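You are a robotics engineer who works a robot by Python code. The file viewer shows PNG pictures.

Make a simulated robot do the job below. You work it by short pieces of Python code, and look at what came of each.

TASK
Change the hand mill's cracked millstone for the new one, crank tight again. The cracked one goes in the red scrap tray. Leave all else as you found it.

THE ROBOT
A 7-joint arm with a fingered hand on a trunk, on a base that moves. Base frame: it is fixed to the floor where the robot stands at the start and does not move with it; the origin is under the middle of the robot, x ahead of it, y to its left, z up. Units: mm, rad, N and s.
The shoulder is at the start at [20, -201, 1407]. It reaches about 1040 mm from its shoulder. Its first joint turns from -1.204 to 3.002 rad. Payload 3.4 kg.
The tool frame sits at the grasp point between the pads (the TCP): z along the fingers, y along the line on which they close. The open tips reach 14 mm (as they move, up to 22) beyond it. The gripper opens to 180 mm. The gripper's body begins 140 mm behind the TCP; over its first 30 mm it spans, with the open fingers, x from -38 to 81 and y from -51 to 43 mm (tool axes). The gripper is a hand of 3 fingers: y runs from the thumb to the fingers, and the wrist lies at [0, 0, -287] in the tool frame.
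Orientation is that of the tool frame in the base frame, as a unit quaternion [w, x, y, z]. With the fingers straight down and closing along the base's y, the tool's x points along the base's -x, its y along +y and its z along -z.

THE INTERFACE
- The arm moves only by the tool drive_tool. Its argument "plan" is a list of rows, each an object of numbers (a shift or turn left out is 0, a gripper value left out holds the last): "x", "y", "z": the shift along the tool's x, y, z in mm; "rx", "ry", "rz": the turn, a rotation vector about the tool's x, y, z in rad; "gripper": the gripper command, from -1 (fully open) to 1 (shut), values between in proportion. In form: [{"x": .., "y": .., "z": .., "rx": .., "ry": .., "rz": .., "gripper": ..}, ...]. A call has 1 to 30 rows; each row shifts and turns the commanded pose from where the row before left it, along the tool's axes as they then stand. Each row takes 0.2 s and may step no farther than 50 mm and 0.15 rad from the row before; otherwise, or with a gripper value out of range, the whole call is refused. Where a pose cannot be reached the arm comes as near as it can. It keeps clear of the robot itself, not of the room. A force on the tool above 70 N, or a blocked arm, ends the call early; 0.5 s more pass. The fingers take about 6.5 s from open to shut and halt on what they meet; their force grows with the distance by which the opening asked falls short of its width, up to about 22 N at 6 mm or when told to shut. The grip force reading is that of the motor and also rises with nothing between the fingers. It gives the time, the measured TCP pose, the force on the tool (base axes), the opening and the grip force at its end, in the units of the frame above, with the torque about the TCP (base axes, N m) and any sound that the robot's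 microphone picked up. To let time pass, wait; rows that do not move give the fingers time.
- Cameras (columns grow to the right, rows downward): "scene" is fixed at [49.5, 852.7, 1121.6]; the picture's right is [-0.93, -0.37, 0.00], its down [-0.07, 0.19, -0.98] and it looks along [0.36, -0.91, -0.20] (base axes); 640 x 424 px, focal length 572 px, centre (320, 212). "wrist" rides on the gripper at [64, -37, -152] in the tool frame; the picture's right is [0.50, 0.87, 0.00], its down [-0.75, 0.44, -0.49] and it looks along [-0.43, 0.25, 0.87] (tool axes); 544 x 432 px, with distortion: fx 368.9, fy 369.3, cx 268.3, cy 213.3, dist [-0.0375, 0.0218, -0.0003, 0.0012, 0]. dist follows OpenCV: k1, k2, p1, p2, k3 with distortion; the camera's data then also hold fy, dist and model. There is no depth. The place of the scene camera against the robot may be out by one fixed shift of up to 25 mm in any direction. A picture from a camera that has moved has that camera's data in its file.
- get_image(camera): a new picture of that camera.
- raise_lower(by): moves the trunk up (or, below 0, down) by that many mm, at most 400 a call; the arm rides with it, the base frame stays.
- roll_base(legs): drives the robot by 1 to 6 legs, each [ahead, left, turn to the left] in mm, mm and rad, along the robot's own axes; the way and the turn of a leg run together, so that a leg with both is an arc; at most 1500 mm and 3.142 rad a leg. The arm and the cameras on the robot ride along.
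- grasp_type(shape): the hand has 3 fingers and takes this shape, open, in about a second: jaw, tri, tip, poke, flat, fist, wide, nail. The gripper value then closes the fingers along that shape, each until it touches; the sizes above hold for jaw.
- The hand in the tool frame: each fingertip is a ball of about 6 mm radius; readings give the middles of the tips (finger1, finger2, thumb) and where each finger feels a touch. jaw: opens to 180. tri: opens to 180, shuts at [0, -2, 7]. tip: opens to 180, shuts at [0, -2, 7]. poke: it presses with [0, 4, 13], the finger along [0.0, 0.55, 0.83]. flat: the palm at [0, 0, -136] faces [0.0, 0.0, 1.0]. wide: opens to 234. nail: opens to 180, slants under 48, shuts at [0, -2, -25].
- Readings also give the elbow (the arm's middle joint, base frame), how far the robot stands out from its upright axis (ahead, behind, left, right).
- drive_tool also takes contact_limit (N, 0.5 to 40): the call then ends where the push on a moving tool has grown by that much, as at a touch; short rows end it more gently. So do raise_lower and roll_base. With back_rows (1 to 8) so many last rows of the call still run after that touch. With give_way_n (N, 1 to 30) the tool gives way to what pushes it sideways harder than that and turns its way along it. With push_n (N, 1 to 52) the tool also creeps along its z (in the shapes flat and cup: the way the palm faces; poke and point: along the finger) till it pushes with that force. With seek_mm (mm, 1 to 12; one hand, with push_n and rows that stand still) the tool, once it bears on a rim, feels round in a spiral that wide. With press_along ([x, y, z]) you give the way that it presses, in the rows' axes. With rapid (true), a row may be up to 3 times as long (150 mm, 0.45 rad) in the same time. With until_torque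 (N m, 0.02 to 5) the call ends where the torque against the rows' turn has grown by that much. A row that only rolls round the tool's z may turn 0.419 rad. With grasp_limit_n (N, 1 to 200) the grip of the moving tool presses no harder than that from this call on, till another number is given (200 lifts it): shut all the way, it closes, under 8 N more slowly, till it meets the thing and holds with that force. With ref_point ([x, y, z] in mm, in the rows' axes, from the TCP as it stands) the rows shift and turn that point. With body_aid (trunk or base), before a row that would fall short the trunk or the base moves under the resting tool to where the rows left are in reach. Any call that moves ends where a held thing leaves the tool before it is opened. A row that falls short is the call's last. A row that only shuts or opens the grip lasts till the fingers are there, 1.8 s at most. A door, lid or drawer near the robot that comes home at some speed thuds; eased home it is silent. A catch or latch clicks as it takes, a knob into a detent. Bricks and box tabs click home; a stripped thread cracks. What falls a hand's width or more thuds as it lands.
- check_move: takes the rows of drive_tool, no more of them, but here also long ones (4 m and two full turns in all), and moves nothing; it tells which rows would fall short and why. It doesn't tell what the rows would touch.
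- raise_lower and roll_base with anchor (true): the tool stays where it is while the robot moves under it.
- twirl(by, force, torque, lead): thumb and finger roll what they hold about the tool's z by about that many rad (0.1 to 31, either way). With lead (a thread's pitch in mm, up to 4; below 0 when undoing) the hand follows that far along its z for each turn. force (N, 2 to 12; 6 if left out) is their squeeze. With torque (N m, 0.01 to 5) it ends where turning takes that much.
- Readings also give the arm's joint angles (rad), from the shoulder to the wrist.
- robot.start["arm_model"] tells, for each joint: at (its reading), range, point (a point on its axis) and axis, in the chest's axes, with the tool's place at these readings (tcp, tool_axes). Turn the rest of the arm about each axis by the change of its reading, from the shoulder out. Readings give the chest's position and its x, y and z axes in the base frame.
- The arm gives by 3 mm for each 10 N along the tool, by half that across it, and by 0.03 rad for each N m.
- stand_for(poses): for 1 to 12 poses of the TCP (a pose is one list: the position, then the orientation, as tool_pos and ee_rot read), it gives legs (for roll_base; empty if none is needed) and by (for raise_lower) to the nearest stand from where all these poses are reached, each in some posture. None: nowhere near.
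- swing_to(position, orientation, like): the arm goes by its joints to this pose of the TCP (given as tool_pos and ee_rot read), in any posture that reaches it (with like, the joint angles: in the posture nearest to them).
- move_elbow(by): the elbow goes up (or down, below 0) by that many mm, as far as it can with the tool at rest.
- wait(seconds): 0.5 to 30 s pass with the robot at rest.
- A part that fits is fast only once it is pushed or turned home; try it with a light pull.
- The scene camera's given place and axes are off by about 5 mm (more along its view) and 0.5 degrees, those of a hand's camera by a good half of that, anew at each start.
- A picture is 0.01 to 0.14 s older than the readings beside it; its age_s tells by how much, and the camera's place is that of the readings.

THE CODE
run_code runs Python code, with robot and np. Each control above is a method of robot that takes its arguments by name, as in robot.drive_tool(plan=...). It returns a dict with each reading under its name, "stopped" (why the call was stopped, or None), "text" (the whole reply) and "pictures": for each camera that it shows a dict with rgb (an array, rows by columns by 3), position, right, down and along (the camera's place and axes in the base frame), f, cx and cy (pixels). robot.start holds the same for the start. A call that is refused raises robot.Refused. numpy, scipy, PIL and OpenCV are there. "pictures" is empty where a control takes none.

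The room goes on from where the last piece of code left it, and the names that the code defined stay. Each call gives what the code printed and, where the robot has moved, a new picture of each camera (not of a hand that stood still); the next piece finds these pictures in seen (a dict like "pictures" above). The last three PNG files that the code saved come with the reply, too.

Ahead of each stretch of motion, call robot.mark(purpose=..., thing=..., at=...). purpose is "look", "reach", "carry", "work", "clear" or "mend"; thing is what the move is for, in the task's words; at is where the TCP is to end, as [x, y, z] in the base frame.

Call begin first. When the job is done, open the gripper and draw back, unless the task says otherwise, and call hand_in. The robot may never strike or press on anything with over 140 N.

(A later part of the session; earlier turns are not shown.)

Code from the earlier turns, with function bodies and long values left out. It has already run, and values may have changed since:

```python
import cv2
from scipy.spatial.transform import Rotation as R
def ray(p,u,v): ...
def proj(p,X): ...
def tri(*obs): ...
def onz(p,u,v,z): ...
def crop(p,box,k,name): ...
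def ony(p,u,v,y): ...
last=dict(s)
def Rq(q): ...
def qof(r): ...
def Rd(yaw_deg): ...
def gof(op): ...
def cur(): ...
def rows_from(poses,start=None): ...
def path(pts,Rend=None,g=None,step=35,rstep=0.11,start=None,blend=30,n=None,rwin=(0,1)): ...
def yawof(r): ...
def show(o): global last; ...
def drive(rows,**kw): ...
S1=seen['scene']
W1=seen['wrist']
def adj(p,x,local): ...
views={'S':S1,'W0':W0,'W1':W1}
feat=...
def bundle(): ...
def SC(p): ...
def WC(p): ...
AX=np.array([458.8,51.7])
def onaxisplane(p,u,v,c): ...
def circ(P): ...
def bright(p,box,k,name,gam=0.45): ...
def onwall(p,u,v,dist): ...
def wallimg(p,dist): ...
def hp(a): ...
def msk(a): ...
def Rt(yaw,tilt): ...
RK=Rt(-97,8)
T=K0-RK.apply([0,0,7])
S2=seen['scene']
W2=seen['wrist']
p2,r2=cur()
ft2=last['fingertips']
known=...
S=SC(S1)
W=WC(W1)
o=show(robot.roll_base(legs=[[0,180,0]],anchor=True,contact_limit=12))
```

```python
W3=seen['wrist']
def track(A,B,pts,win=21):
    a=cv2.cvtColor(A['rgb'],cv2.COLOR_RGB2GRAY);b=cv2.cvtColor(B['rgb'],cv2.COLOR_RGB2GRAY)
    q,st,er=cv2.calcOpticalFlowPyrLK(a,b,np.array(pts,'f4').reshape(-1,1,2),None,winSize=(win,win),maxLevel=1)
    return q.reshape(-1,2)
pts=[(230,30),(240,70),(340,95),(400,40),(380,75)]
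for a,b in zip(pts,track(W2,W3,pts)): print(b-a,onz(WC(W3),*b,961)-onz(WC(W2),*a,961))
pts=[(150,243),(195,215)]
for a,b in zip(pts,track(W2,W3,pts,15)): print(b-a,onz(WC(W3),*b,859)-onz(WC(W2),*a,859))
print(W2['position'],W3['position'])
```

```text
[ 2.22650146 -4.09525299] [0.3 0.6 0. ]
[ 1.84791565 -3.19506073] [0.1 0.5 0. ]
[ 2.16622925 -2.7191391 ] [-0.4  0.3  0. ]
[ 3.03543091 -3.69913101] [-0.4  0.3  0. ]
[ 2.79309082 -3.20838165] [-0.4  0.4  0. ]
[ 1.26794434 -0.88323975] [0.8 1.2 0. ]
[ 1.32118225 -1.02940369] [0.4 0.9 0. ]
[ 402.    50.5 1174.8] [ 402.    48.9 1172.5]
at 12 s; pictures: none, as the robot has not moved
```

```python
cmd=[np.array([450.0,-23.2,1028.]),RK]
log=[]
def run(poses,**kw):
    global cmd
    rows=rows_from(poses,start=tuple(cmd))
    o=drive(rows,**kw)
    cmd=[np.array(poses[-1][0],float),poses[-1][1]]
    e=np.array(o['tool_pos'])-cmd[0];er=np.degrees((Rq(o['ee_rot'])*cmd[1].inv()).as_rotvec())
    print('cmd',cmd[0].round(1),'err',e.round(1),er.round(1),'out',o['stands out'])
    log.append((cmd[0].copy(),o))
    return o
def P(pts,Rend=None,**kw): return path(pts,Rend,start=tuple(cmd),**kw)
robot.mark(purpose='reach',thing='crank knob',at=T.tolist())
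o=run([(T,RK,1.0)]+[(T,RK,1.0)]*3,grasp_limit_n=10)
```

```text
{'stopped': None, 'clock': 13.3, 'tool_pos': [450.1, -21.3, 1027.4], 'ee_rot': [0.052, 0.751, 0.657, 0.043], 'wrist_force': [-1.7, -0.6, -0.1], 'mean force': [-0.37, 0.29, 0.16], 'wrist_torque': [-0.01, 0.01, 0.0], 'opening': 25.9, 'finger_force': 9.9, 'shape': 'jaw', 'fingertips': [[15.8, 10.1, 6.8], [-17.0, 9.4, 7.2], [0.1, -17.8, 7.1]], 'touch': [[12.2, 8.9, 5.5], [-12.1, 8.5, 6.9], [-0.3, -14.6, 7.3]], 'joint angles': [1.552, 0.979, -1.773, 2.004, -1.808, 1.332, -1.948], 'elbow': [256.4, -324.8, 1394.3], "joints allow a turn about the tool's z of": [5.061, -1.047]} yaw -97.6
cmd [ 449.1  -20.8 1027.9] err [ 1.  -0.5 -0.5] [-0.2  0.3 -0.7] out [517.0, 256.0, 256.0, 585.0]
at 13 s; pictures: scene, wrist
```

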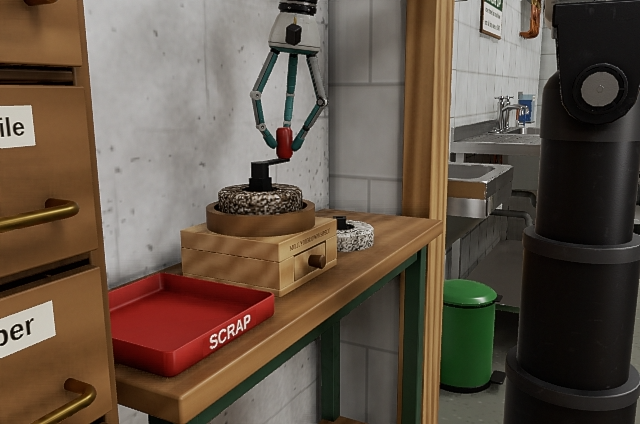

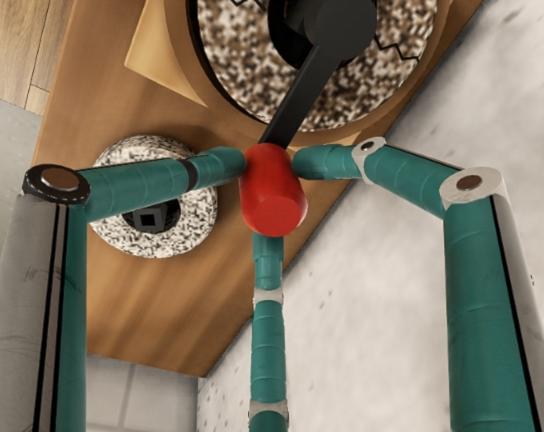

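```python
RAD=73.0;ang=-96.8;ang0=ang
CC=T-np.r_[RAD*np.cos(np.radians(ang)),RAD*np.sin(np.radians(ang)),0]
def arc(a0,a1,step,dz=0,hold=0):
    n=int(np.ceil(abs(a1-a0)/step));z0=cmd[0][2];out=[]
    for t in np.arange(1,n+1)/n:
        a=np.radians(a0+(a1-a0)*t)
        out.append((np.array([CC[0]+RAD*np.cos(a),CC[1]+RAD*np.sin(a),z0+dz*t]),cmd[1],None))
    return out+[out[-1]]*hold
ps=arc(ang,ang+45,3.8)
robot.mark(purpose='work',thing='crank',at=ps[-1][0].tolist())
o=run(ps,contact_limit=28);ang+=45
```

```text
{'stopped': None, 'clock': 16.4, 'tool_pos': [502.0, -9.7, 1028.2], 'ee_rot': [0.053, 0.749, 0.659, 0.042], 'wrist_force': [-2.0, -4.7, 0.6], 'wrist_torque': [0.0, 0.1, 0.17], 'opening': 25.4, 'finger_force': 10.0, 'shape': 'jaw', 'fingertips': [[7.3, 12.3, 4.7], [-12.5, 10.3, 5.9], [0.4, -21.3, 7.4]], 'touch': [[5.0, 7.7, 4.6], [-11.1, 6.6, 5.4], [0.6, -17.2, 7.9]], 'joint angles': [1.541, 0.874, -1.747, 1.826, -1.772, 1.332, -2.032], 'elbow': [288.2, -295.9, 1392.8], "joints allow a turn about the tool's z of": [5.061, -0.873]} yaw -97.3
cmd [ 502.9   -5.7 1027.9] err [-0.9 -4.   0.3] [-0.4  0.3 -0.3] out [569.0, 257.0, 255.0, 560.0]
at 16 s; pictures: scene, wrist
```

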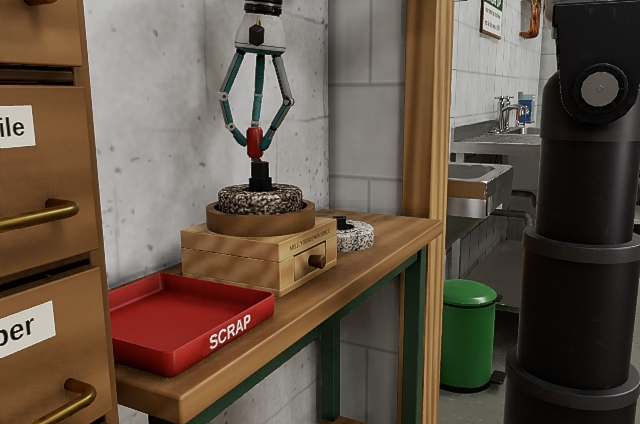

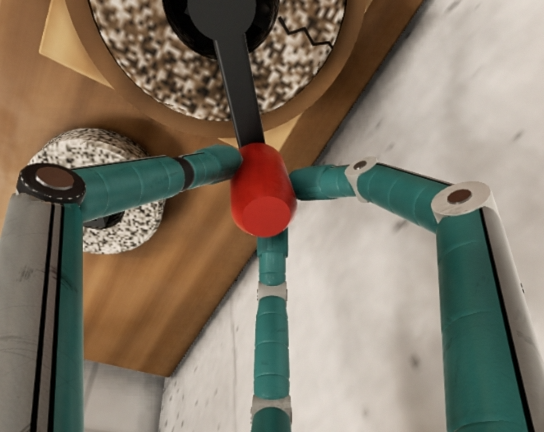

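```python
ps=arc(ang,ang+75,7.5,dz=0.5,hold=3)
robot.mark(purpose='work',thing='crank',at=ps[-1][0].tolist())
o=run(ps,grasp_limit_n=3,contact_limit=15);ang+=75
crop(robot.get_image(camera='scene')['pictures']['scene'],(200,100,320,200),10,'a.png')
```

```text
{'stopped': None, 'clock': 20.9, 'tool_pos': [526.1, 80.2, 1027.9], 'ee_rot': [0.053, 0.749, 0.658, 0.045], 'wrist_force': [2.0, -1.9, -0.2], 'mean force': [2.15, -1.57, 0.31], 'wrist_torque': [-0.05, -0.04, 0.12], 'opening': 25.7, 'finger_force': 2.8, 'shape': 'jaw', 'fingertips': [[14.0, 9.1, 5.0], [-18.3, 13.2, 6.8], [-0.4, -17.1, 7.0]], 'touch': [[8.5, 8.1, 5.8], [-15.3, 10.1, 6.6], [-1.7, -11.5, 7.3]], 'joint angles': [1.541, 0.646, -1.74, 1.709, -1.761, 1.344, -1.918], 'elbow': [346.5, -226.2, 1390.8], "joints allow a turn about the tool's z of": [5.061, -1.047]} yaw -97.4
cmd [ 524.9   80.5 1028.4] err [ 1.2 -0.3 -0.5] [-0.1  0.  -0.4] out [595.0, 255.0, 256.0, 489.0]
at 21 s; pictures: scene, wrist, a.png
```

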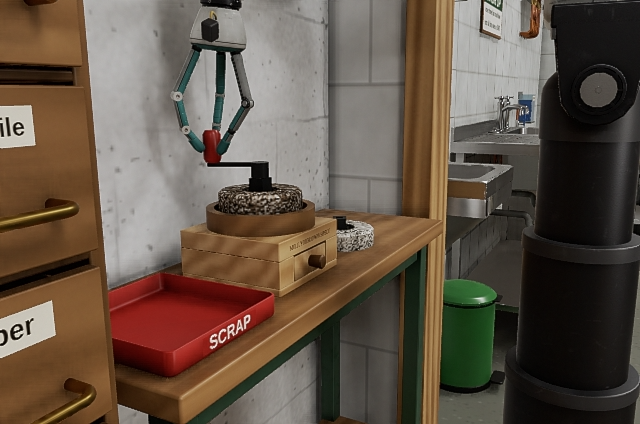

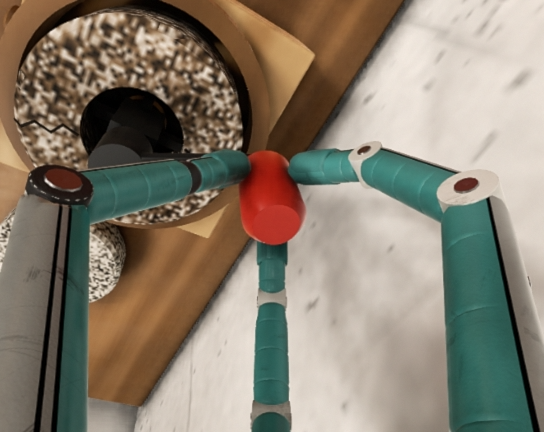

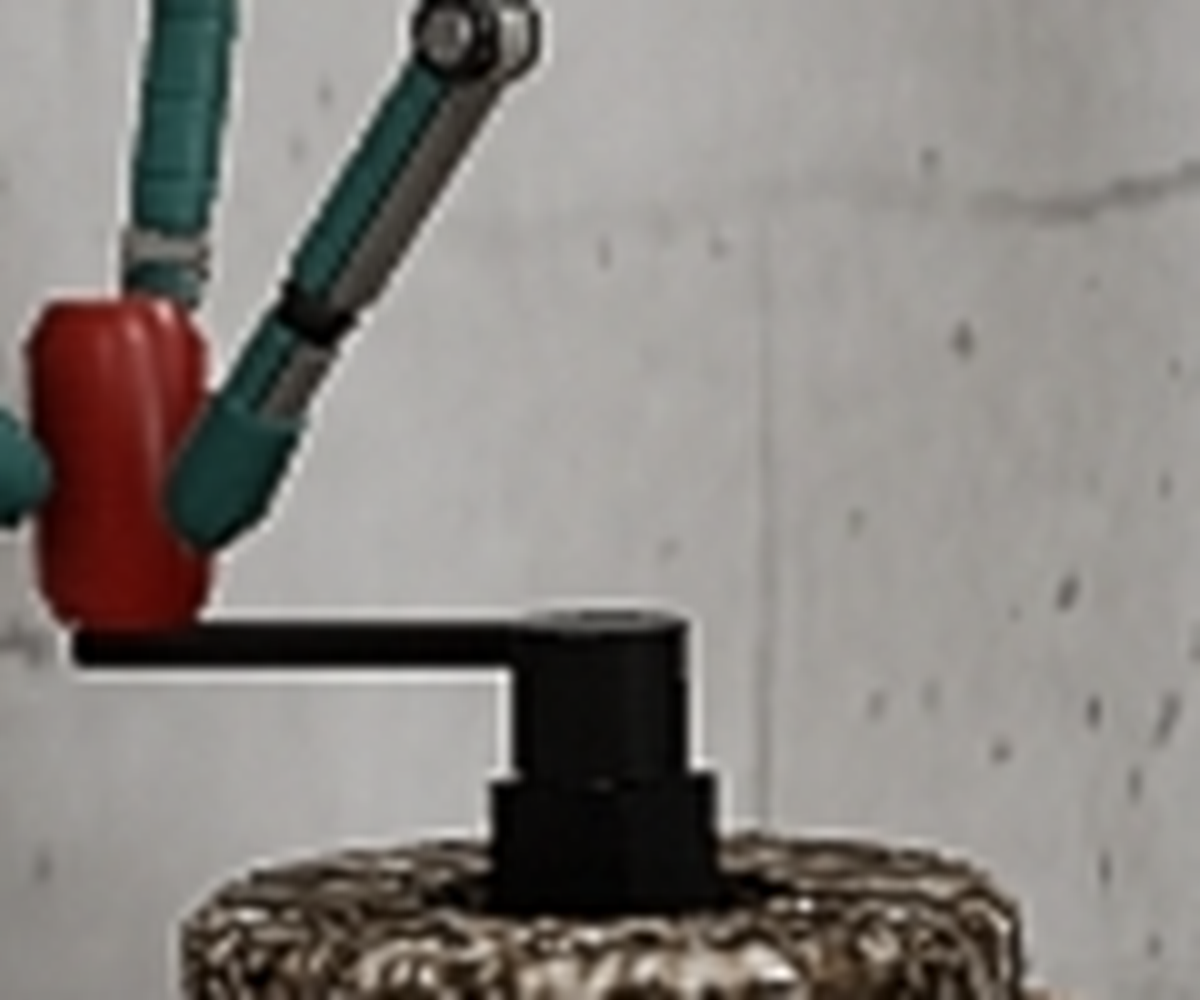

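```python
def grab(c,n=1):
    ps=[robot.get_image(camera=c)['pictures'][c] for _ in range(n)]
    p=dict(ps[-1]);p['rgb']=np.mean([q['rgb'] for q in ps],0).round().astype('u1');return p
def hubinfo(p):
    g=p['rgb'].astype(float).mean(2)
    row=g[166:173,244:277].mean(0);d=np.clip((130-row)/70,0,1)
    return round(244.5+(d*np.arange(len(d))).sum()/d.sum(),2),round(d.sum(),1),g[153:167,255:265].mean(1).round().astype(int).tolist()
print(hubinfo(S1),hubinfo(seen['scene']))
for k in range(2):
    ps=arc(ang,ang+120,12,dz=1.2)
    robot.mark(purpose='work',thing='crank',at=ps[-1][0].tolist())
    o=run(ps);ang+=120
    h=hubinfo(o['pictures']['scene']);print(ang-ang0,h)
    if o['stopped'] or abs(h[0]-260)>1: break
bright(grab('scene',4),(220,100,320,200),12,'a.png',0.7)
```

```text
(np.float64(260.0), np.float64(18.0), [158, 158, 158, 159, 158, 158, 159, 168, 101, 75, 48, 31, 34, 34]) (np.float64(260.0), np.float64(18.0), [168, 168, 168, 168, 168, 168, 170, 185, 89, 90, 24, 10, 14, 14])
{'stopped': 'stopped in row 5: the held thing left the tool; the commanded pose is now the measured one', 'clock': 22.3, 'tool_pos': [471.0, 123.2, 1029.9], 'ee_rot': [0.053, 0.75, 0.658, 0.045], 'wrist_force': [2.4, -0.3, -0.3], 'wrist_torque': [-0.02, -0.02, 0.02], 'opening': 24.4, 'finger_force': 3.0, 'shape': 'jaw', 'fingertips': [[17.9, 8.1, 7.0], [-17.7, 11.3, 7.3], [-0.1, -14.1, 6.0]], 'touch': [[13.2, 7.8, 6.4], [-14.1, 11.1, 6.7], None], 'joint angles': [1.536, 0.585, -1.738, 1.85, -1.796, 1.382, -1.714], 'elbow': [358.0, -210.6, 1389.0], "joints allow a turn about the tool's z of": [5.061, -1.222], 'stopped in row 5': 'the held thing left the tool; the commanded pose is now the measured one'} yaw -97.5
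cmd [ 399.3   95.4 1029.6] err [71.7 27.8  0.3] [-0.1  0.  -0.5] out [543.0, 256.0, 256.0, 462.0]
Traceback (most recent call last):
  File "code19", line 14, in <module>
    h=hubinfo(o['pictures']['scene']);print(ang-ang0,h)
              ~~~~~~~~~~~~~^^^^^^^^^
KeyError: 'scene'
at 22 s; pictures: scene, wrist
```

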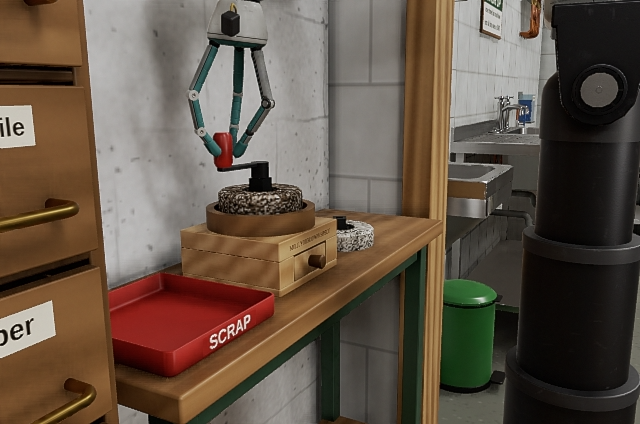

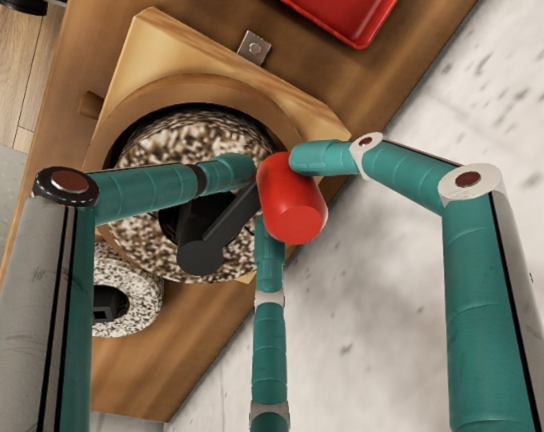

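```python
Wk=WC(seen['wrist']);k=onz(Wk,300,224,1052.5);ka=np.degrees(np.arctan2(k[1]-AX[1],k[0]-AX[0]));print(k,ka,np.linalg.norm(k[:2]-AX))
def resync(o):
    global cmd
    cmd=[np.array(o['tool_pos'],float)-[0.7,-0.5,0],R.from_euler('z',0.45,degrees=True)*Rq(o['ee_rot'])]
def run(poses,**kw):
    global cmd
    rows=rows_from(poses,start=tuple(cmd))
    o=drive(rows,**kw)
    cmd=[np.array(poses[-1][0],float),poses[-1][1]]
    e=np.array(o['tool_pos'])-cmd[0];er=np.degrees((Rq(o['ee_rot'])*cmd[1].inv()).as_rotvec())
    print('cmd',cmd[0].round(1),'err',e.round(1),er.round(1),'out',o['stands out'])
    log.append((cmd[0].copy(),o))
    if o['stopped'] or 'push_n' in kw or 'give_way_n' in kw: resync(o)
    return o
resync(last)
ang=float(ka)
X=np.array([CC[0]+RAD*np.cos(np.radians(ang)),CC[1]+RAD*np.sin(np.radians(ang)),1030.])
robot.mark(purpose='mend',thing='crank knob',at=X.tolist())
o=run([((cmd[0]+X)/2,RK,gof(30)),(X,RK,gof(30)),(X,RK,gof(30)),(X,RK,gof(30))],grasp_limit_n=200)
```

```text
[ 482.2  124.5 1052.5] 72.18111108547724 76.46829408323426
{'stopped': None, 'clock': 23.4, 'tool_pos': [480.2, 121.3, 1030.1], 'ee_rot': [0.053, 0.75, 0.657, 0.044], 'wrist_force': [0.2, 0.2, -0.7], 'mean force': [-0.03, 0.2, -0.09], 'wrist_torque': [0.01, -0.02, 0.02], 'opening': 30.7, 'finger_force': 0.1, 'shape': 'jaw', 'fingertips': [[18.6, 11.9, 6.7], [-19.3, 11.6, 7.3], [-0.5, -22.0, 6.9]], 'joint angles': [1.534, 0.585, -1.737, 1.82, -1.789, 1.379, -1.742], 'elbow': [358.0, -210.6, 1389.0], "joints allow a turn about the tool's z of": [4.887, -1.222]} yaw -97.5
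cmd [ 480.1  121.2 1030. ] err [0.1 0.1 0.1] [-0.2  0.1 -0.6] out [553.0, 256.0, 256.0, 463.0]
at 23 s; pictures: scene, wrist
```

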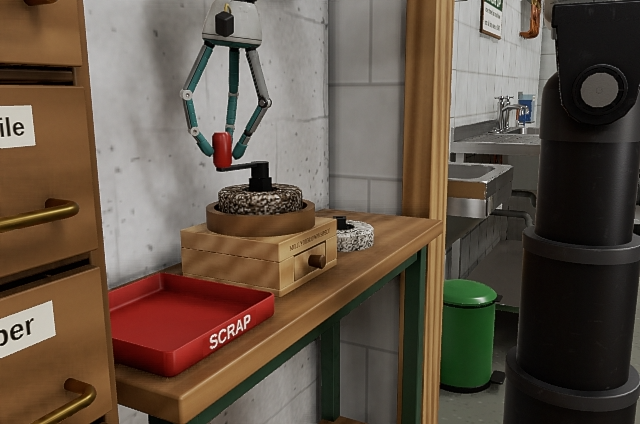

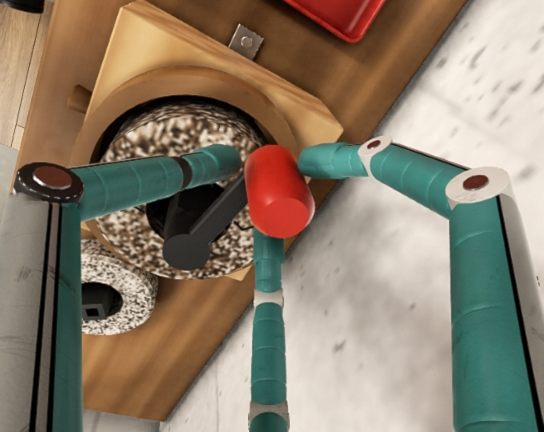

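```python
W4=seen['wrist'];Wk=WC(W4);S4=seen['scene']
bright(W4,(140,130,340,290),6,'a.png',0.7);bright(S4,(200,115,300,200),12,'b.png',0.7)
print(onz(Wk,284.5,216,1052.5),onz(Wk,187,251,1003),hubinfo(S4))
```

```text
[ 483.   123.1 1052.5] [ 458.8   54.7 1003. ] (np.float64(259.45), np.float64(18.7), [169, 169, 169, 169, 169, 169, 172, 189, 79, 89, 21, 10, 12, 12])
at 23 s; pictures: a.png, b.png
```

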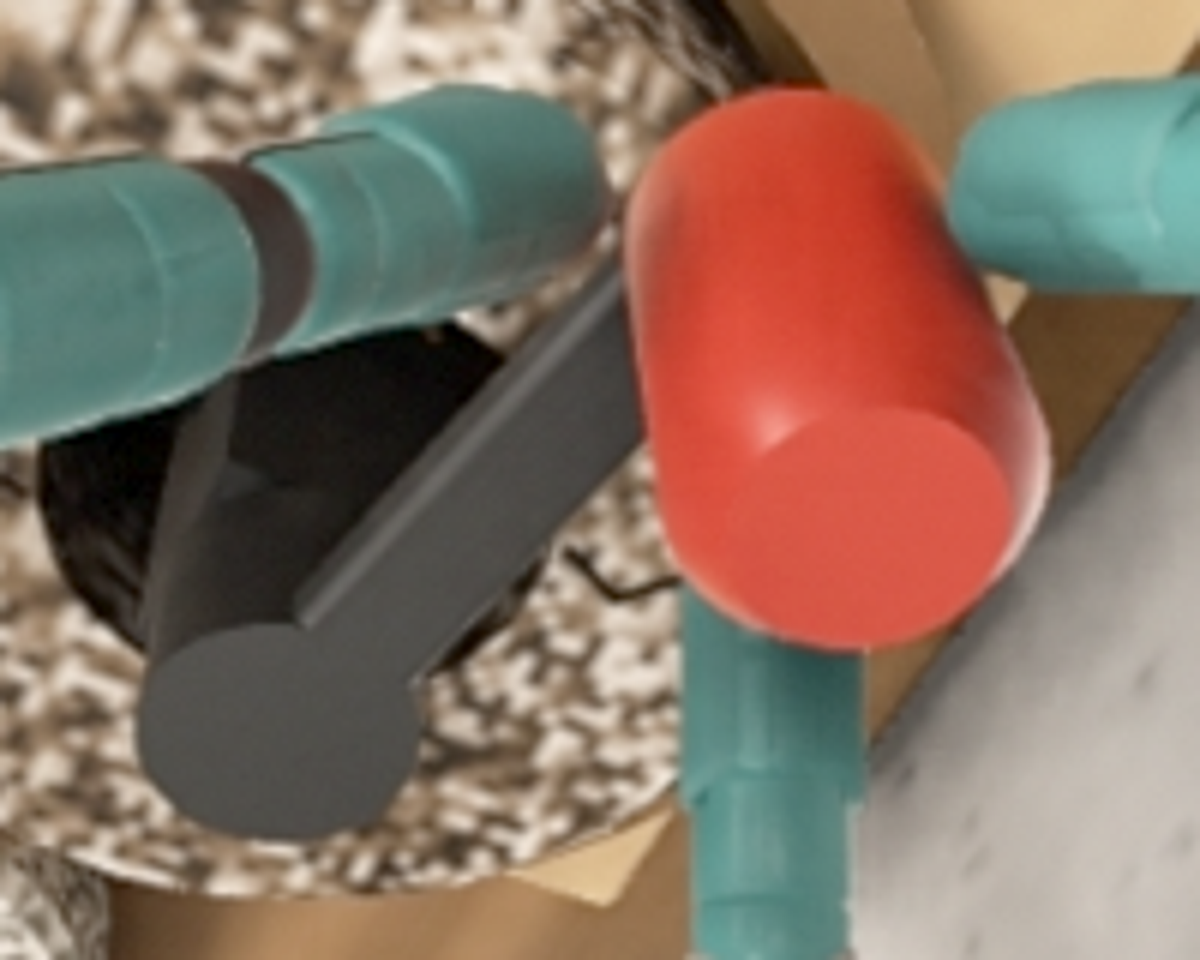

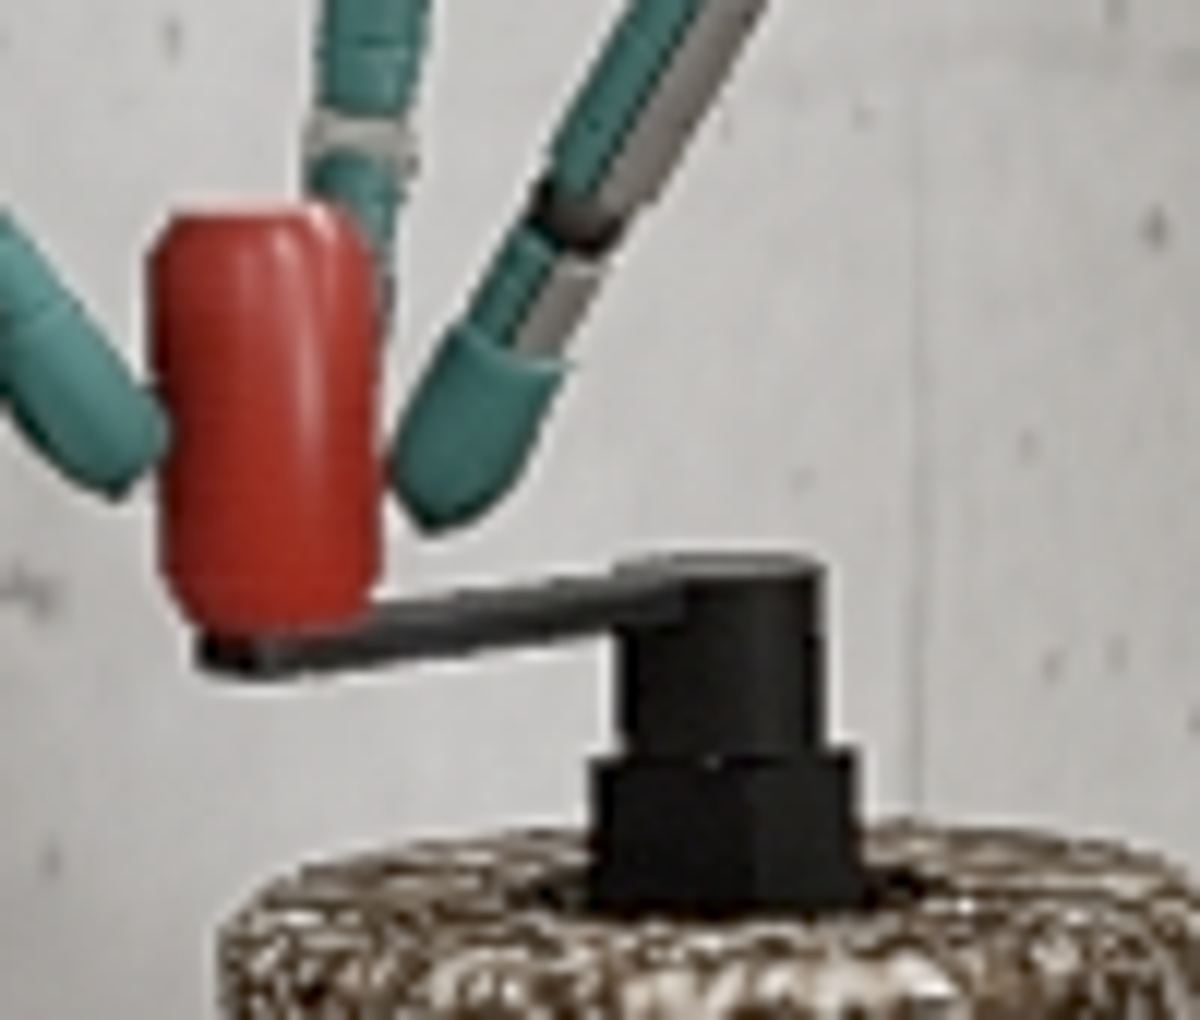

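```python
CC=CC+[0,0.7,0]
ps=arc(ang,233,10,dz=1.0)
robot.mark(purpose='work',thing='crank',at=ps[-1][0].tolist())
o=run(ps);ang=233
Sx=grab('scene',3);print(hubinfo(Sx))
bright(Sx,(230,100,330,200),12,'a.png',0.7)
```

```text
{'stopped': None, 'clock': 27.4, 'tool_pos': [413.6, -6.0, 1031.0], 'ee_rot': [0.052, 0.75, 0.658, 0.046], 'wrist_force': [0.2, -0.7, 0.1], 'wrist_torque': [-0.03, 0.0, -0.01], 'opening': 30.2, 'finger_force': 0.1, 'shape': 'jaw', 'fingertips': [[18.6, 10.9, 6.8], [-19.3, 11.6, 7.3], [-0.5, -22.0, 6.9]], 'joint angles': [1.566, 0.983, -1.791, 2.117, -1.831, 1.346, -1.838], 'elbow': [260.0, -324.8, 1397.4], "joints allow a turn about the tool's z of": [4.887, -1.222]} yaw -97.5
cmd [ 413.8   -5.9 1031. ] err [-0.2 -0.1  0. ] [ 0.   0.  -0.5] out [484.0, 256.0, 256.0, 583.0]
(np.float64(259.27), np.float64(19.0), [170, 170, 170, 170, 170, 170, 173, 192, 71, 77, 21, 11, 12, 12])
at 27 s; pictures: scene, wrist, a.png
```

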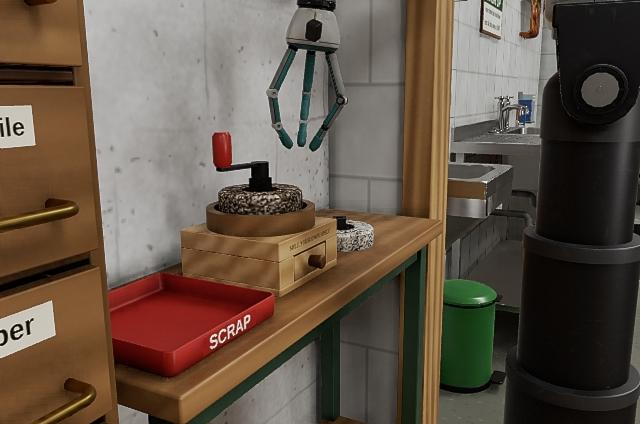

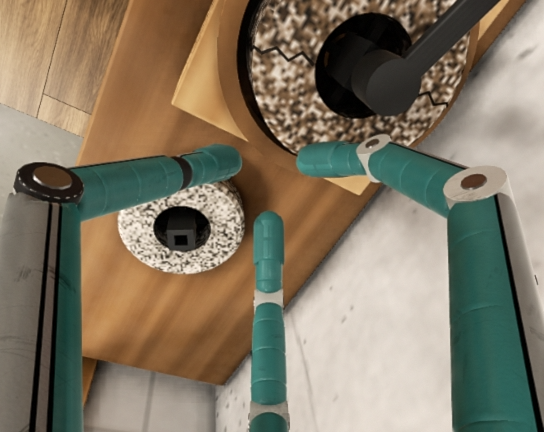

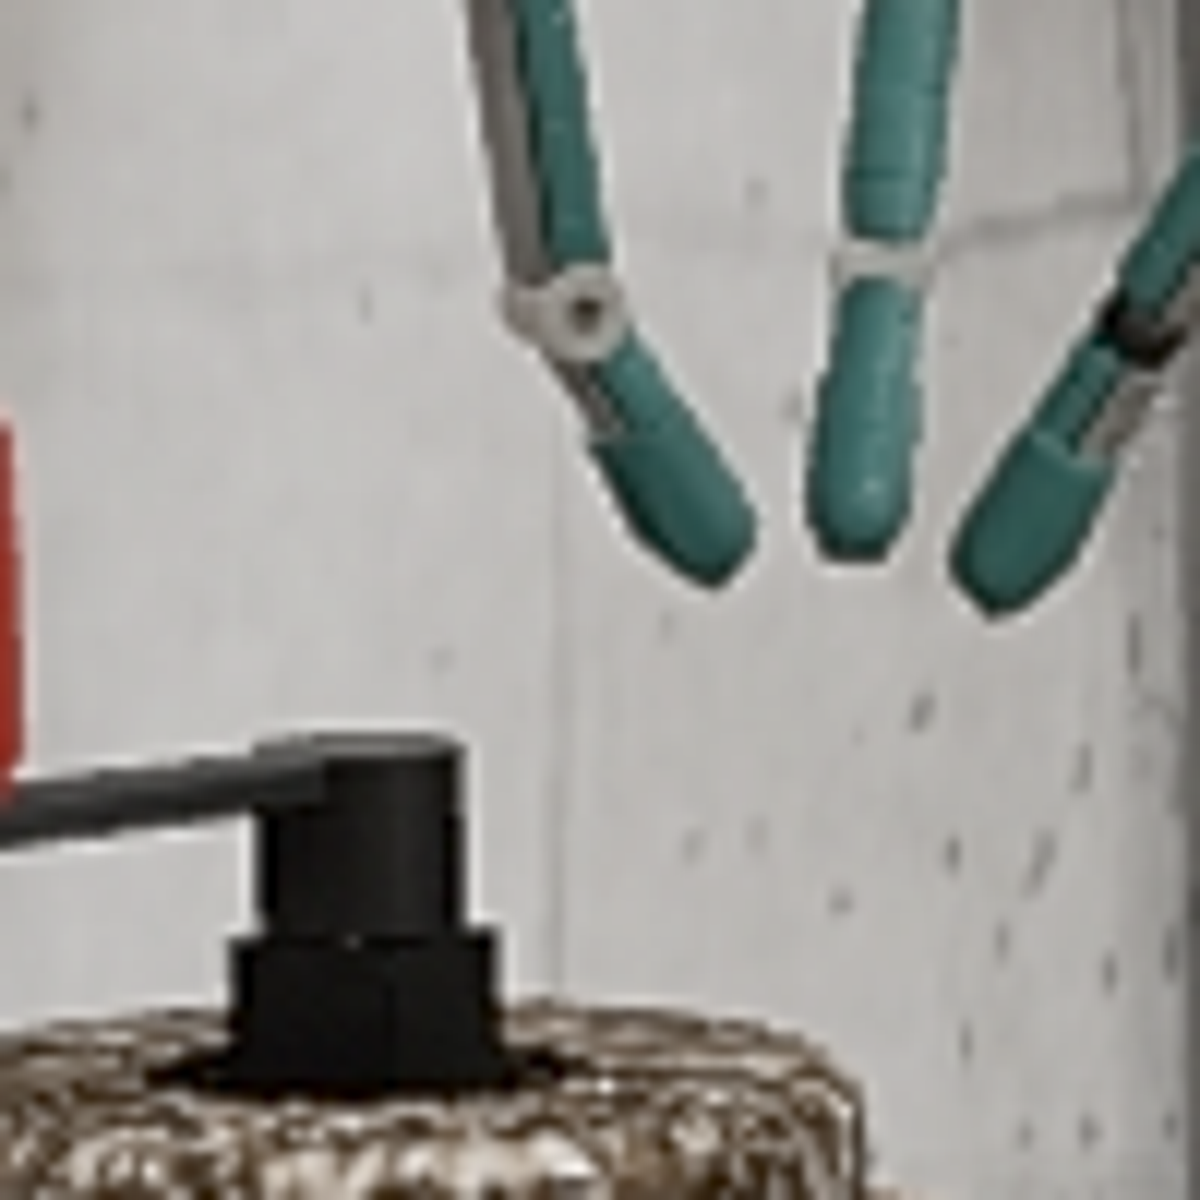

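```python
def smooth(n,ramp=3):
    v=np.minimum(1,np.minimum(np.arange(1,n+1),np.arange(n,0,-1))/float(ramp));return np.cumsum(v)/v.sum()
HC=np.array([458.3,52.5])
a=cmd[0].copy();b=np.r_[HC,1036.]
ps=[(a+(b-a)*t+[0,0,8*np.sin(np.pi*t)],Rt(-97-266*t,8*(1-t)),gof(44)) for t in smooth(19)]
print(robot.check_move(plan=rows_from(ps,start=tuple(cmd)))['text'])
```

```text
every row is in reach
fingertips at the last pose, as now bent (base frame): [[441.0, 65.0, 1028.0], [479.0, 63.0, 1028.0], [458.0, 32.0, 1028.0]]
at 27 s; pictures: scene, wrist
```

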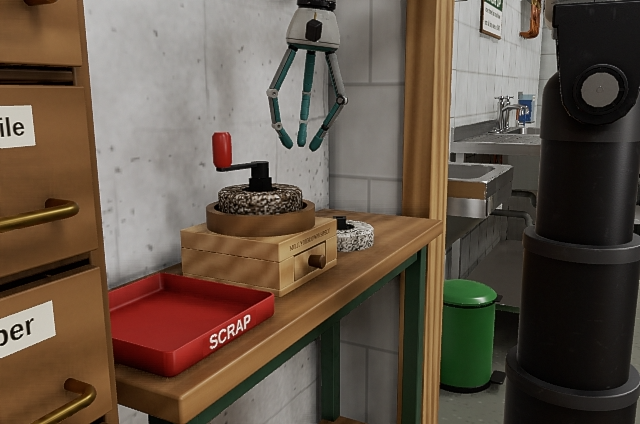

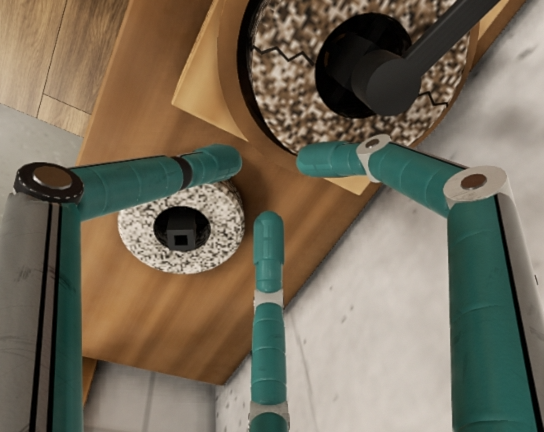

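```python
robot.mark(purpose='mend',thing='crank hub',at=[*HC,998.])
o=run(ps,rapid=True);yaw=-363.
Wx=grab('wrist');Sx=grab('scene')
bright(Wx,(180,0,480,220),4,'a.png',0.7)
print(proj(WC(Wx),[*AX,1002.5]))
```

```text
{'stopped': None, 'clock': 31.7, 'tool_pos': [459.1, 53.7, 1036.6], 'ee_rot': [0.002, 0.031, 1.0, 0.001], 'wrist_force': [0.4, 0.0, 0.3], 'wrist_torque': [0.0, -0.03, 0.01], 'opening': 43.3, 'finger_force': 0.1, 'shape': 'jaw', 'fingertips': [[24.0, 14.2, 6.9], [-25.4, 14.0, 7.5], [-0.7, -27.5, 7.4]], 'joint angles': [1.356, 0.771, -1.499, 1.836, -1.749, 1.534, 2.691], 'elbow': [310.6, -267.4, 1345.3], "joints allow a turn about the tool's z of": [0.349, -5.585]} yaw -3.6
cmd [ 458.3   52.5 1036. ] err [0.8 1.2 0.6] [ 0.1 -0.2 -0.6] out [564.0, 256.0, 256.0, 524.0]
[263.87538119 161.9042633 ]
at 32 s; pictures: scene, wrist, a.png
```

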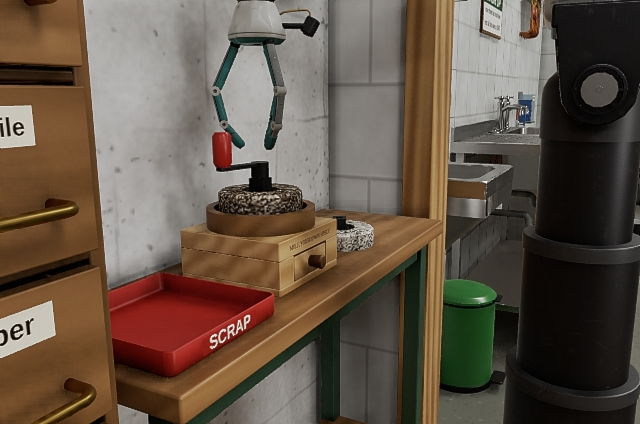

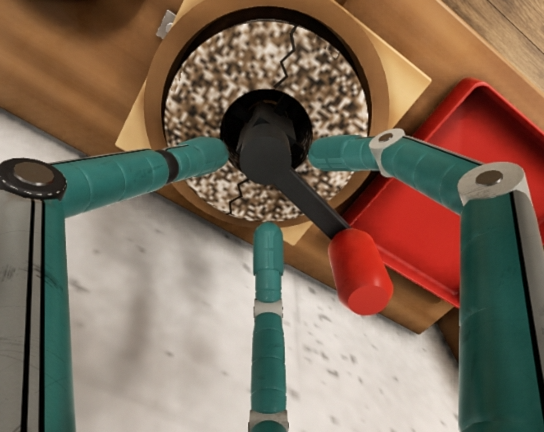

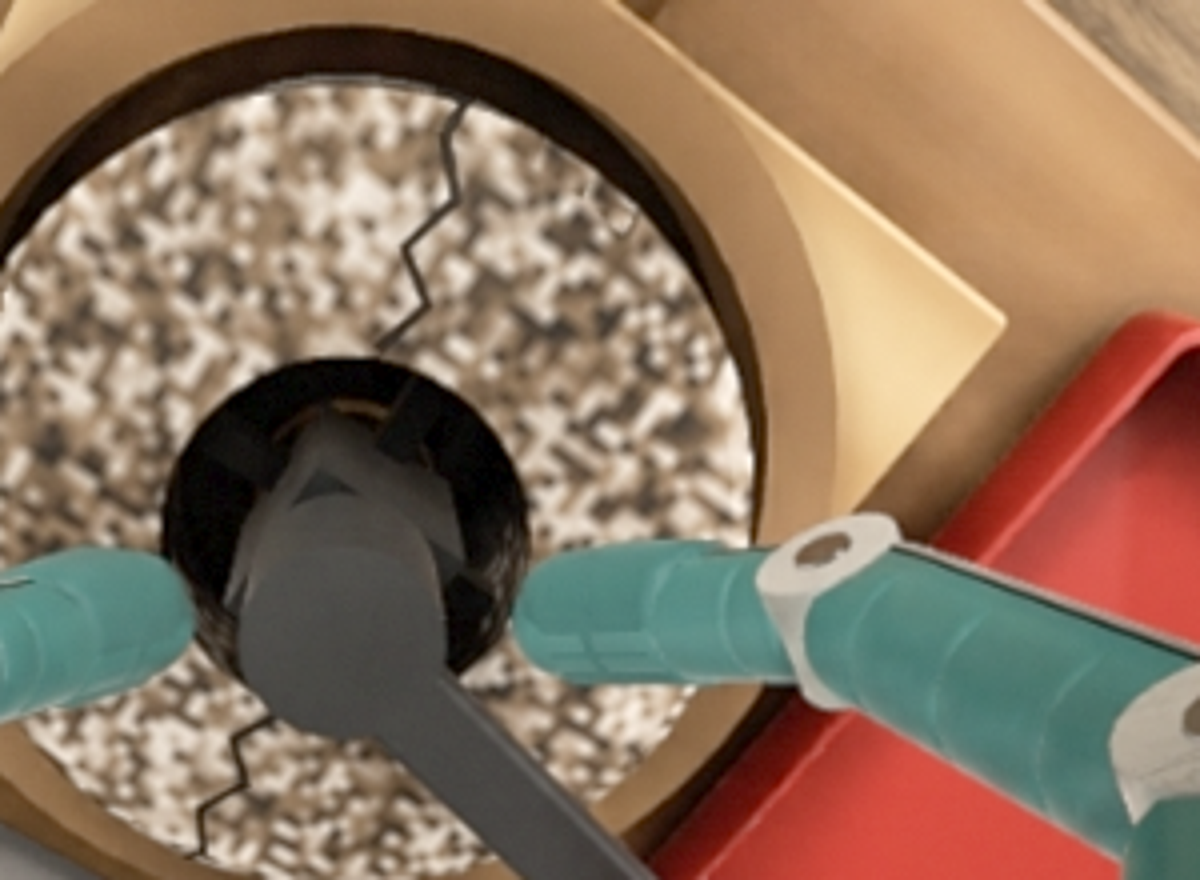

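```python
W5=Wx
HC=np.array([458.9,51.2])
robot.mark(purpose='reach',thing='crank hub',at=[*HC,998.])
yaw=-375.
ps=P([np.r_[HC,998.]],Rd(yaw),step=12)
o=run(ps+[(ps[-1][0],ps[-1][1],1.0)]*4,grasp_limit_n=16)
```

```text
{'stopped': None, 'clock': 35.4, 'tool_pos': [458.8, 49.9, 996.6], 'ee_rot': [0.0, 0.136, 0.991, -0.003], 'wrist_force': [-1.3, -0.8, -1.0], 'mean force': [-0.09, -0.18, 0.05], 'wrist_torque': [-0.02, 0.01, -0.02], 'opening': 24.4, 'finger_force': 11.2, 'shape': 'jaw', 'fingertips': [[14.2, 8.2, 7.1], [-16.0, 8.5, 7.6], [-0.1, -16.8, 6.5]], 'touch': [[10.4, 7.3, 5.6], [-12.1, 7.5, 6.1], [0.4, -12.2, 6.0]], 'joint angles': [1.29, 0.763, -1.511, 1.808, -1.808, 1.492, 2.889], 'elbow': [307.6, -266.2, 1321.4], "joints allow a turn about the tool's z of": [0.175, -5.76]} yaw -15.6
cmd [458.9  51.2 998. ] err [-0.1 -1.3 -1.4] [-0.3  0.  -0.6] out [566.0, 256.0, 256.0, 522.0]
at 35 s; pictures: scene, wrist
```

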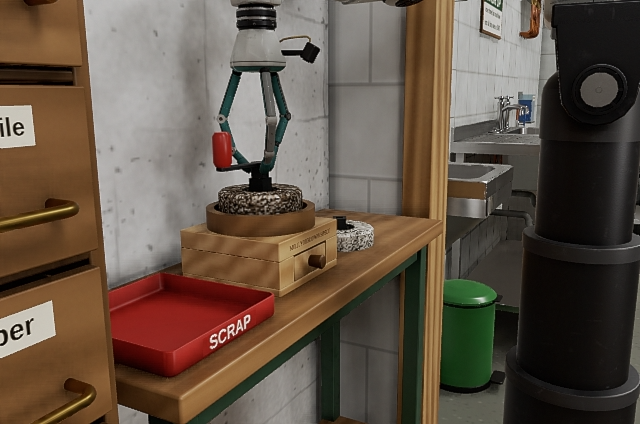

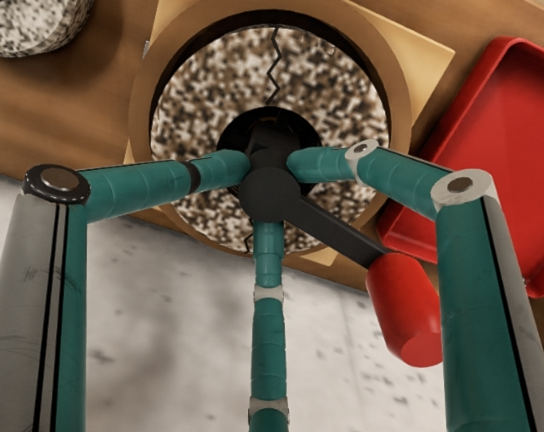

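```python
def roll(y0,y1,dz,step=14,hold=0):
    n=int(np.ceil(abs(y1-y0)/step))+1;p=cmd[0].copy()
    out=[(p+[0,0,dz*t],Rd(y0+(y1-y0)*t),None) for t in smooth(n,2)]
    return out+[out[-1]]*hold
robot.mark(purpose='work',thing='crank',at=[*HC,1000.5])
try:
    o=run(roll(yaw,yaw+160,2.5,hold=3),until_torque=0.5)
except robot.Refused as e:
    print(e);o=run(roll(yaw,yaw+160,2.5,step=8.4,hold=3),until_torque=0.5)
yaw+=160
Sx=grab('scene',3);print(hubinfo(Sx))
bright(Sx,(215,110,315,200),12,'a.png',0.7)
```

```text
{'stopped': None, 'clock': 38.9, 'tool_pos': [460.3, 52.2, 997.1], 'ee_rot': [0.003, 0.952, -0.305, 0.0], 'wrist_force': [0.4, 2.4, -8.9], 'mean force': [0.5, 2.8, -8.01], 'wrist_torque': [0.05, -0.02, -0.06], 'opening': 23.4, 'finger_force': 15.9, 'shape': 'jaw', 'fingertips': [[15.9, 6.8, 7.0], [-14.1, 8.8, 7.4], [-0.4, -16.5, 5.5]], 'touch': [[12.3, 7.0, 6.1], [-11.1, 7.6, 6.5], [1.0, -13.3, 6.4]], 'joint angles': [1.417, 0.757, -1.677, 1.805, -1.737, 1.398, 0.115], 'elbow': [316.5, -262.2, 1358.4], "joints allow a turn about the tool's z of": [2.967, -2.967]} yaw 144.5
cmd [ 458.9   51.2 1000.5] err [ 1.4  1.  -3.4] [-0.3  0.1 -0.5] out [569.0, 255.0, 256.0, 520.0]
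(np.float64(260.37), np.float64(31.1), [91, 93, 81, 68, 65, 64, 62, 63, 50, 42, 8, 9, 10, 10])
at 39 s; pictures: scene, wrist, a.png
```

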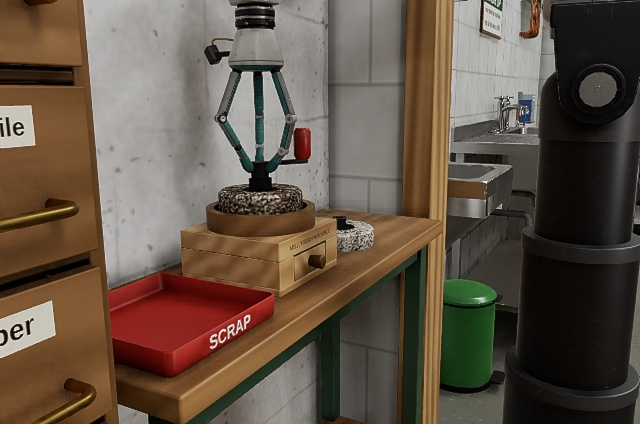

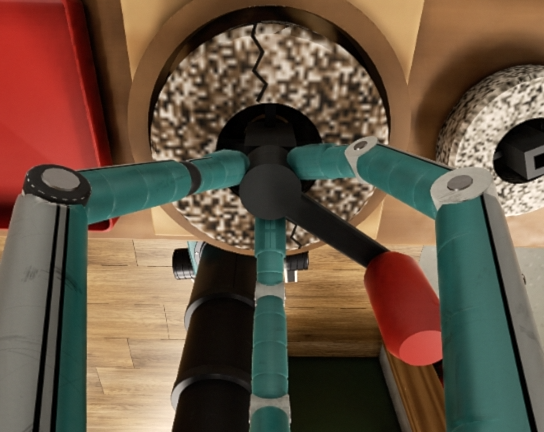

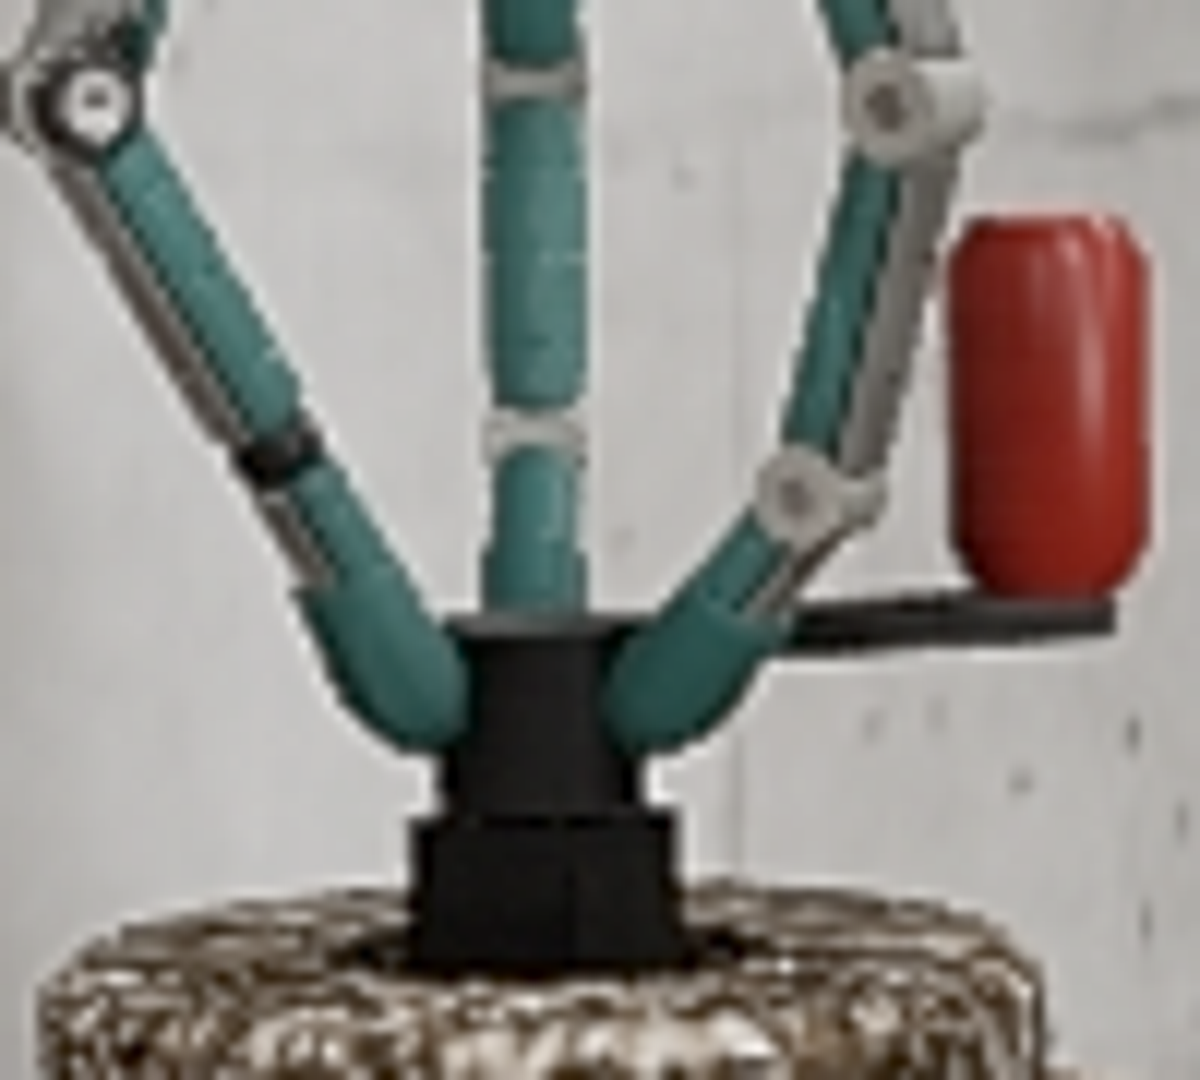

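```python
robot.mark(purpose='work',thing='crank',at=[*HC,1001])
o=run(roll(yaw,yaw+165,0.5,step=16,hold=3),until_torque=0.5)
yaw+=165
Sx=grab('scene',3);print(hubinfo(Sx))
bright(Sx,(200,110,300,200),12,'a.png',0.7)
```

```text
{'stopped': None, 'clock': 42.0, 'tool_pos': [459.4, 50.8, 997.8], 'ee_rot': [-0.001, 0.425, 0.905, 0.001], 'wrist_force': [-2.9, 1.3, -5.2], 'mean force': [-2.93, 0.73, -5.05], 'wrist_torque': [0.02, 0.0, -0.07], 'opening': 22.3, 'finger_force': 16.1, 'shape': 'jaw', 'fingertips': [[15.1, 8.7, 8.0], [-14.3, 7.6, 7.6], [-0.4, -16.5, 5.5]], 'touch': [[12.1, 7.1, 5.8], [-11.1, 6.5, 6.5], [0.7, -12.8, 5.5]], 'joint angles': [1.497, 0.752, -1.784, 1.803, -1.691, 1.326, -2.763], 'elbow': [317.9, -261.8, 1377.4], "joints allow a turn about the tool's z of": [5.76, -0.175]} yaw -50.3
cmd [ 458.9   51.2 1001. ] err [ 0.5 -0.4 -3.2] [ 0.2  0.1 -0.3] out [570.0, 255.0, 256.0, 523.0]
(np.float64(261.37), np.float64(25.4), [158, 166, 164, 156, 145, 138, 141, 81, 65, 42, 32, 33, 33, 34])
at 42 s; pictures: scene, wrist, a.png
```

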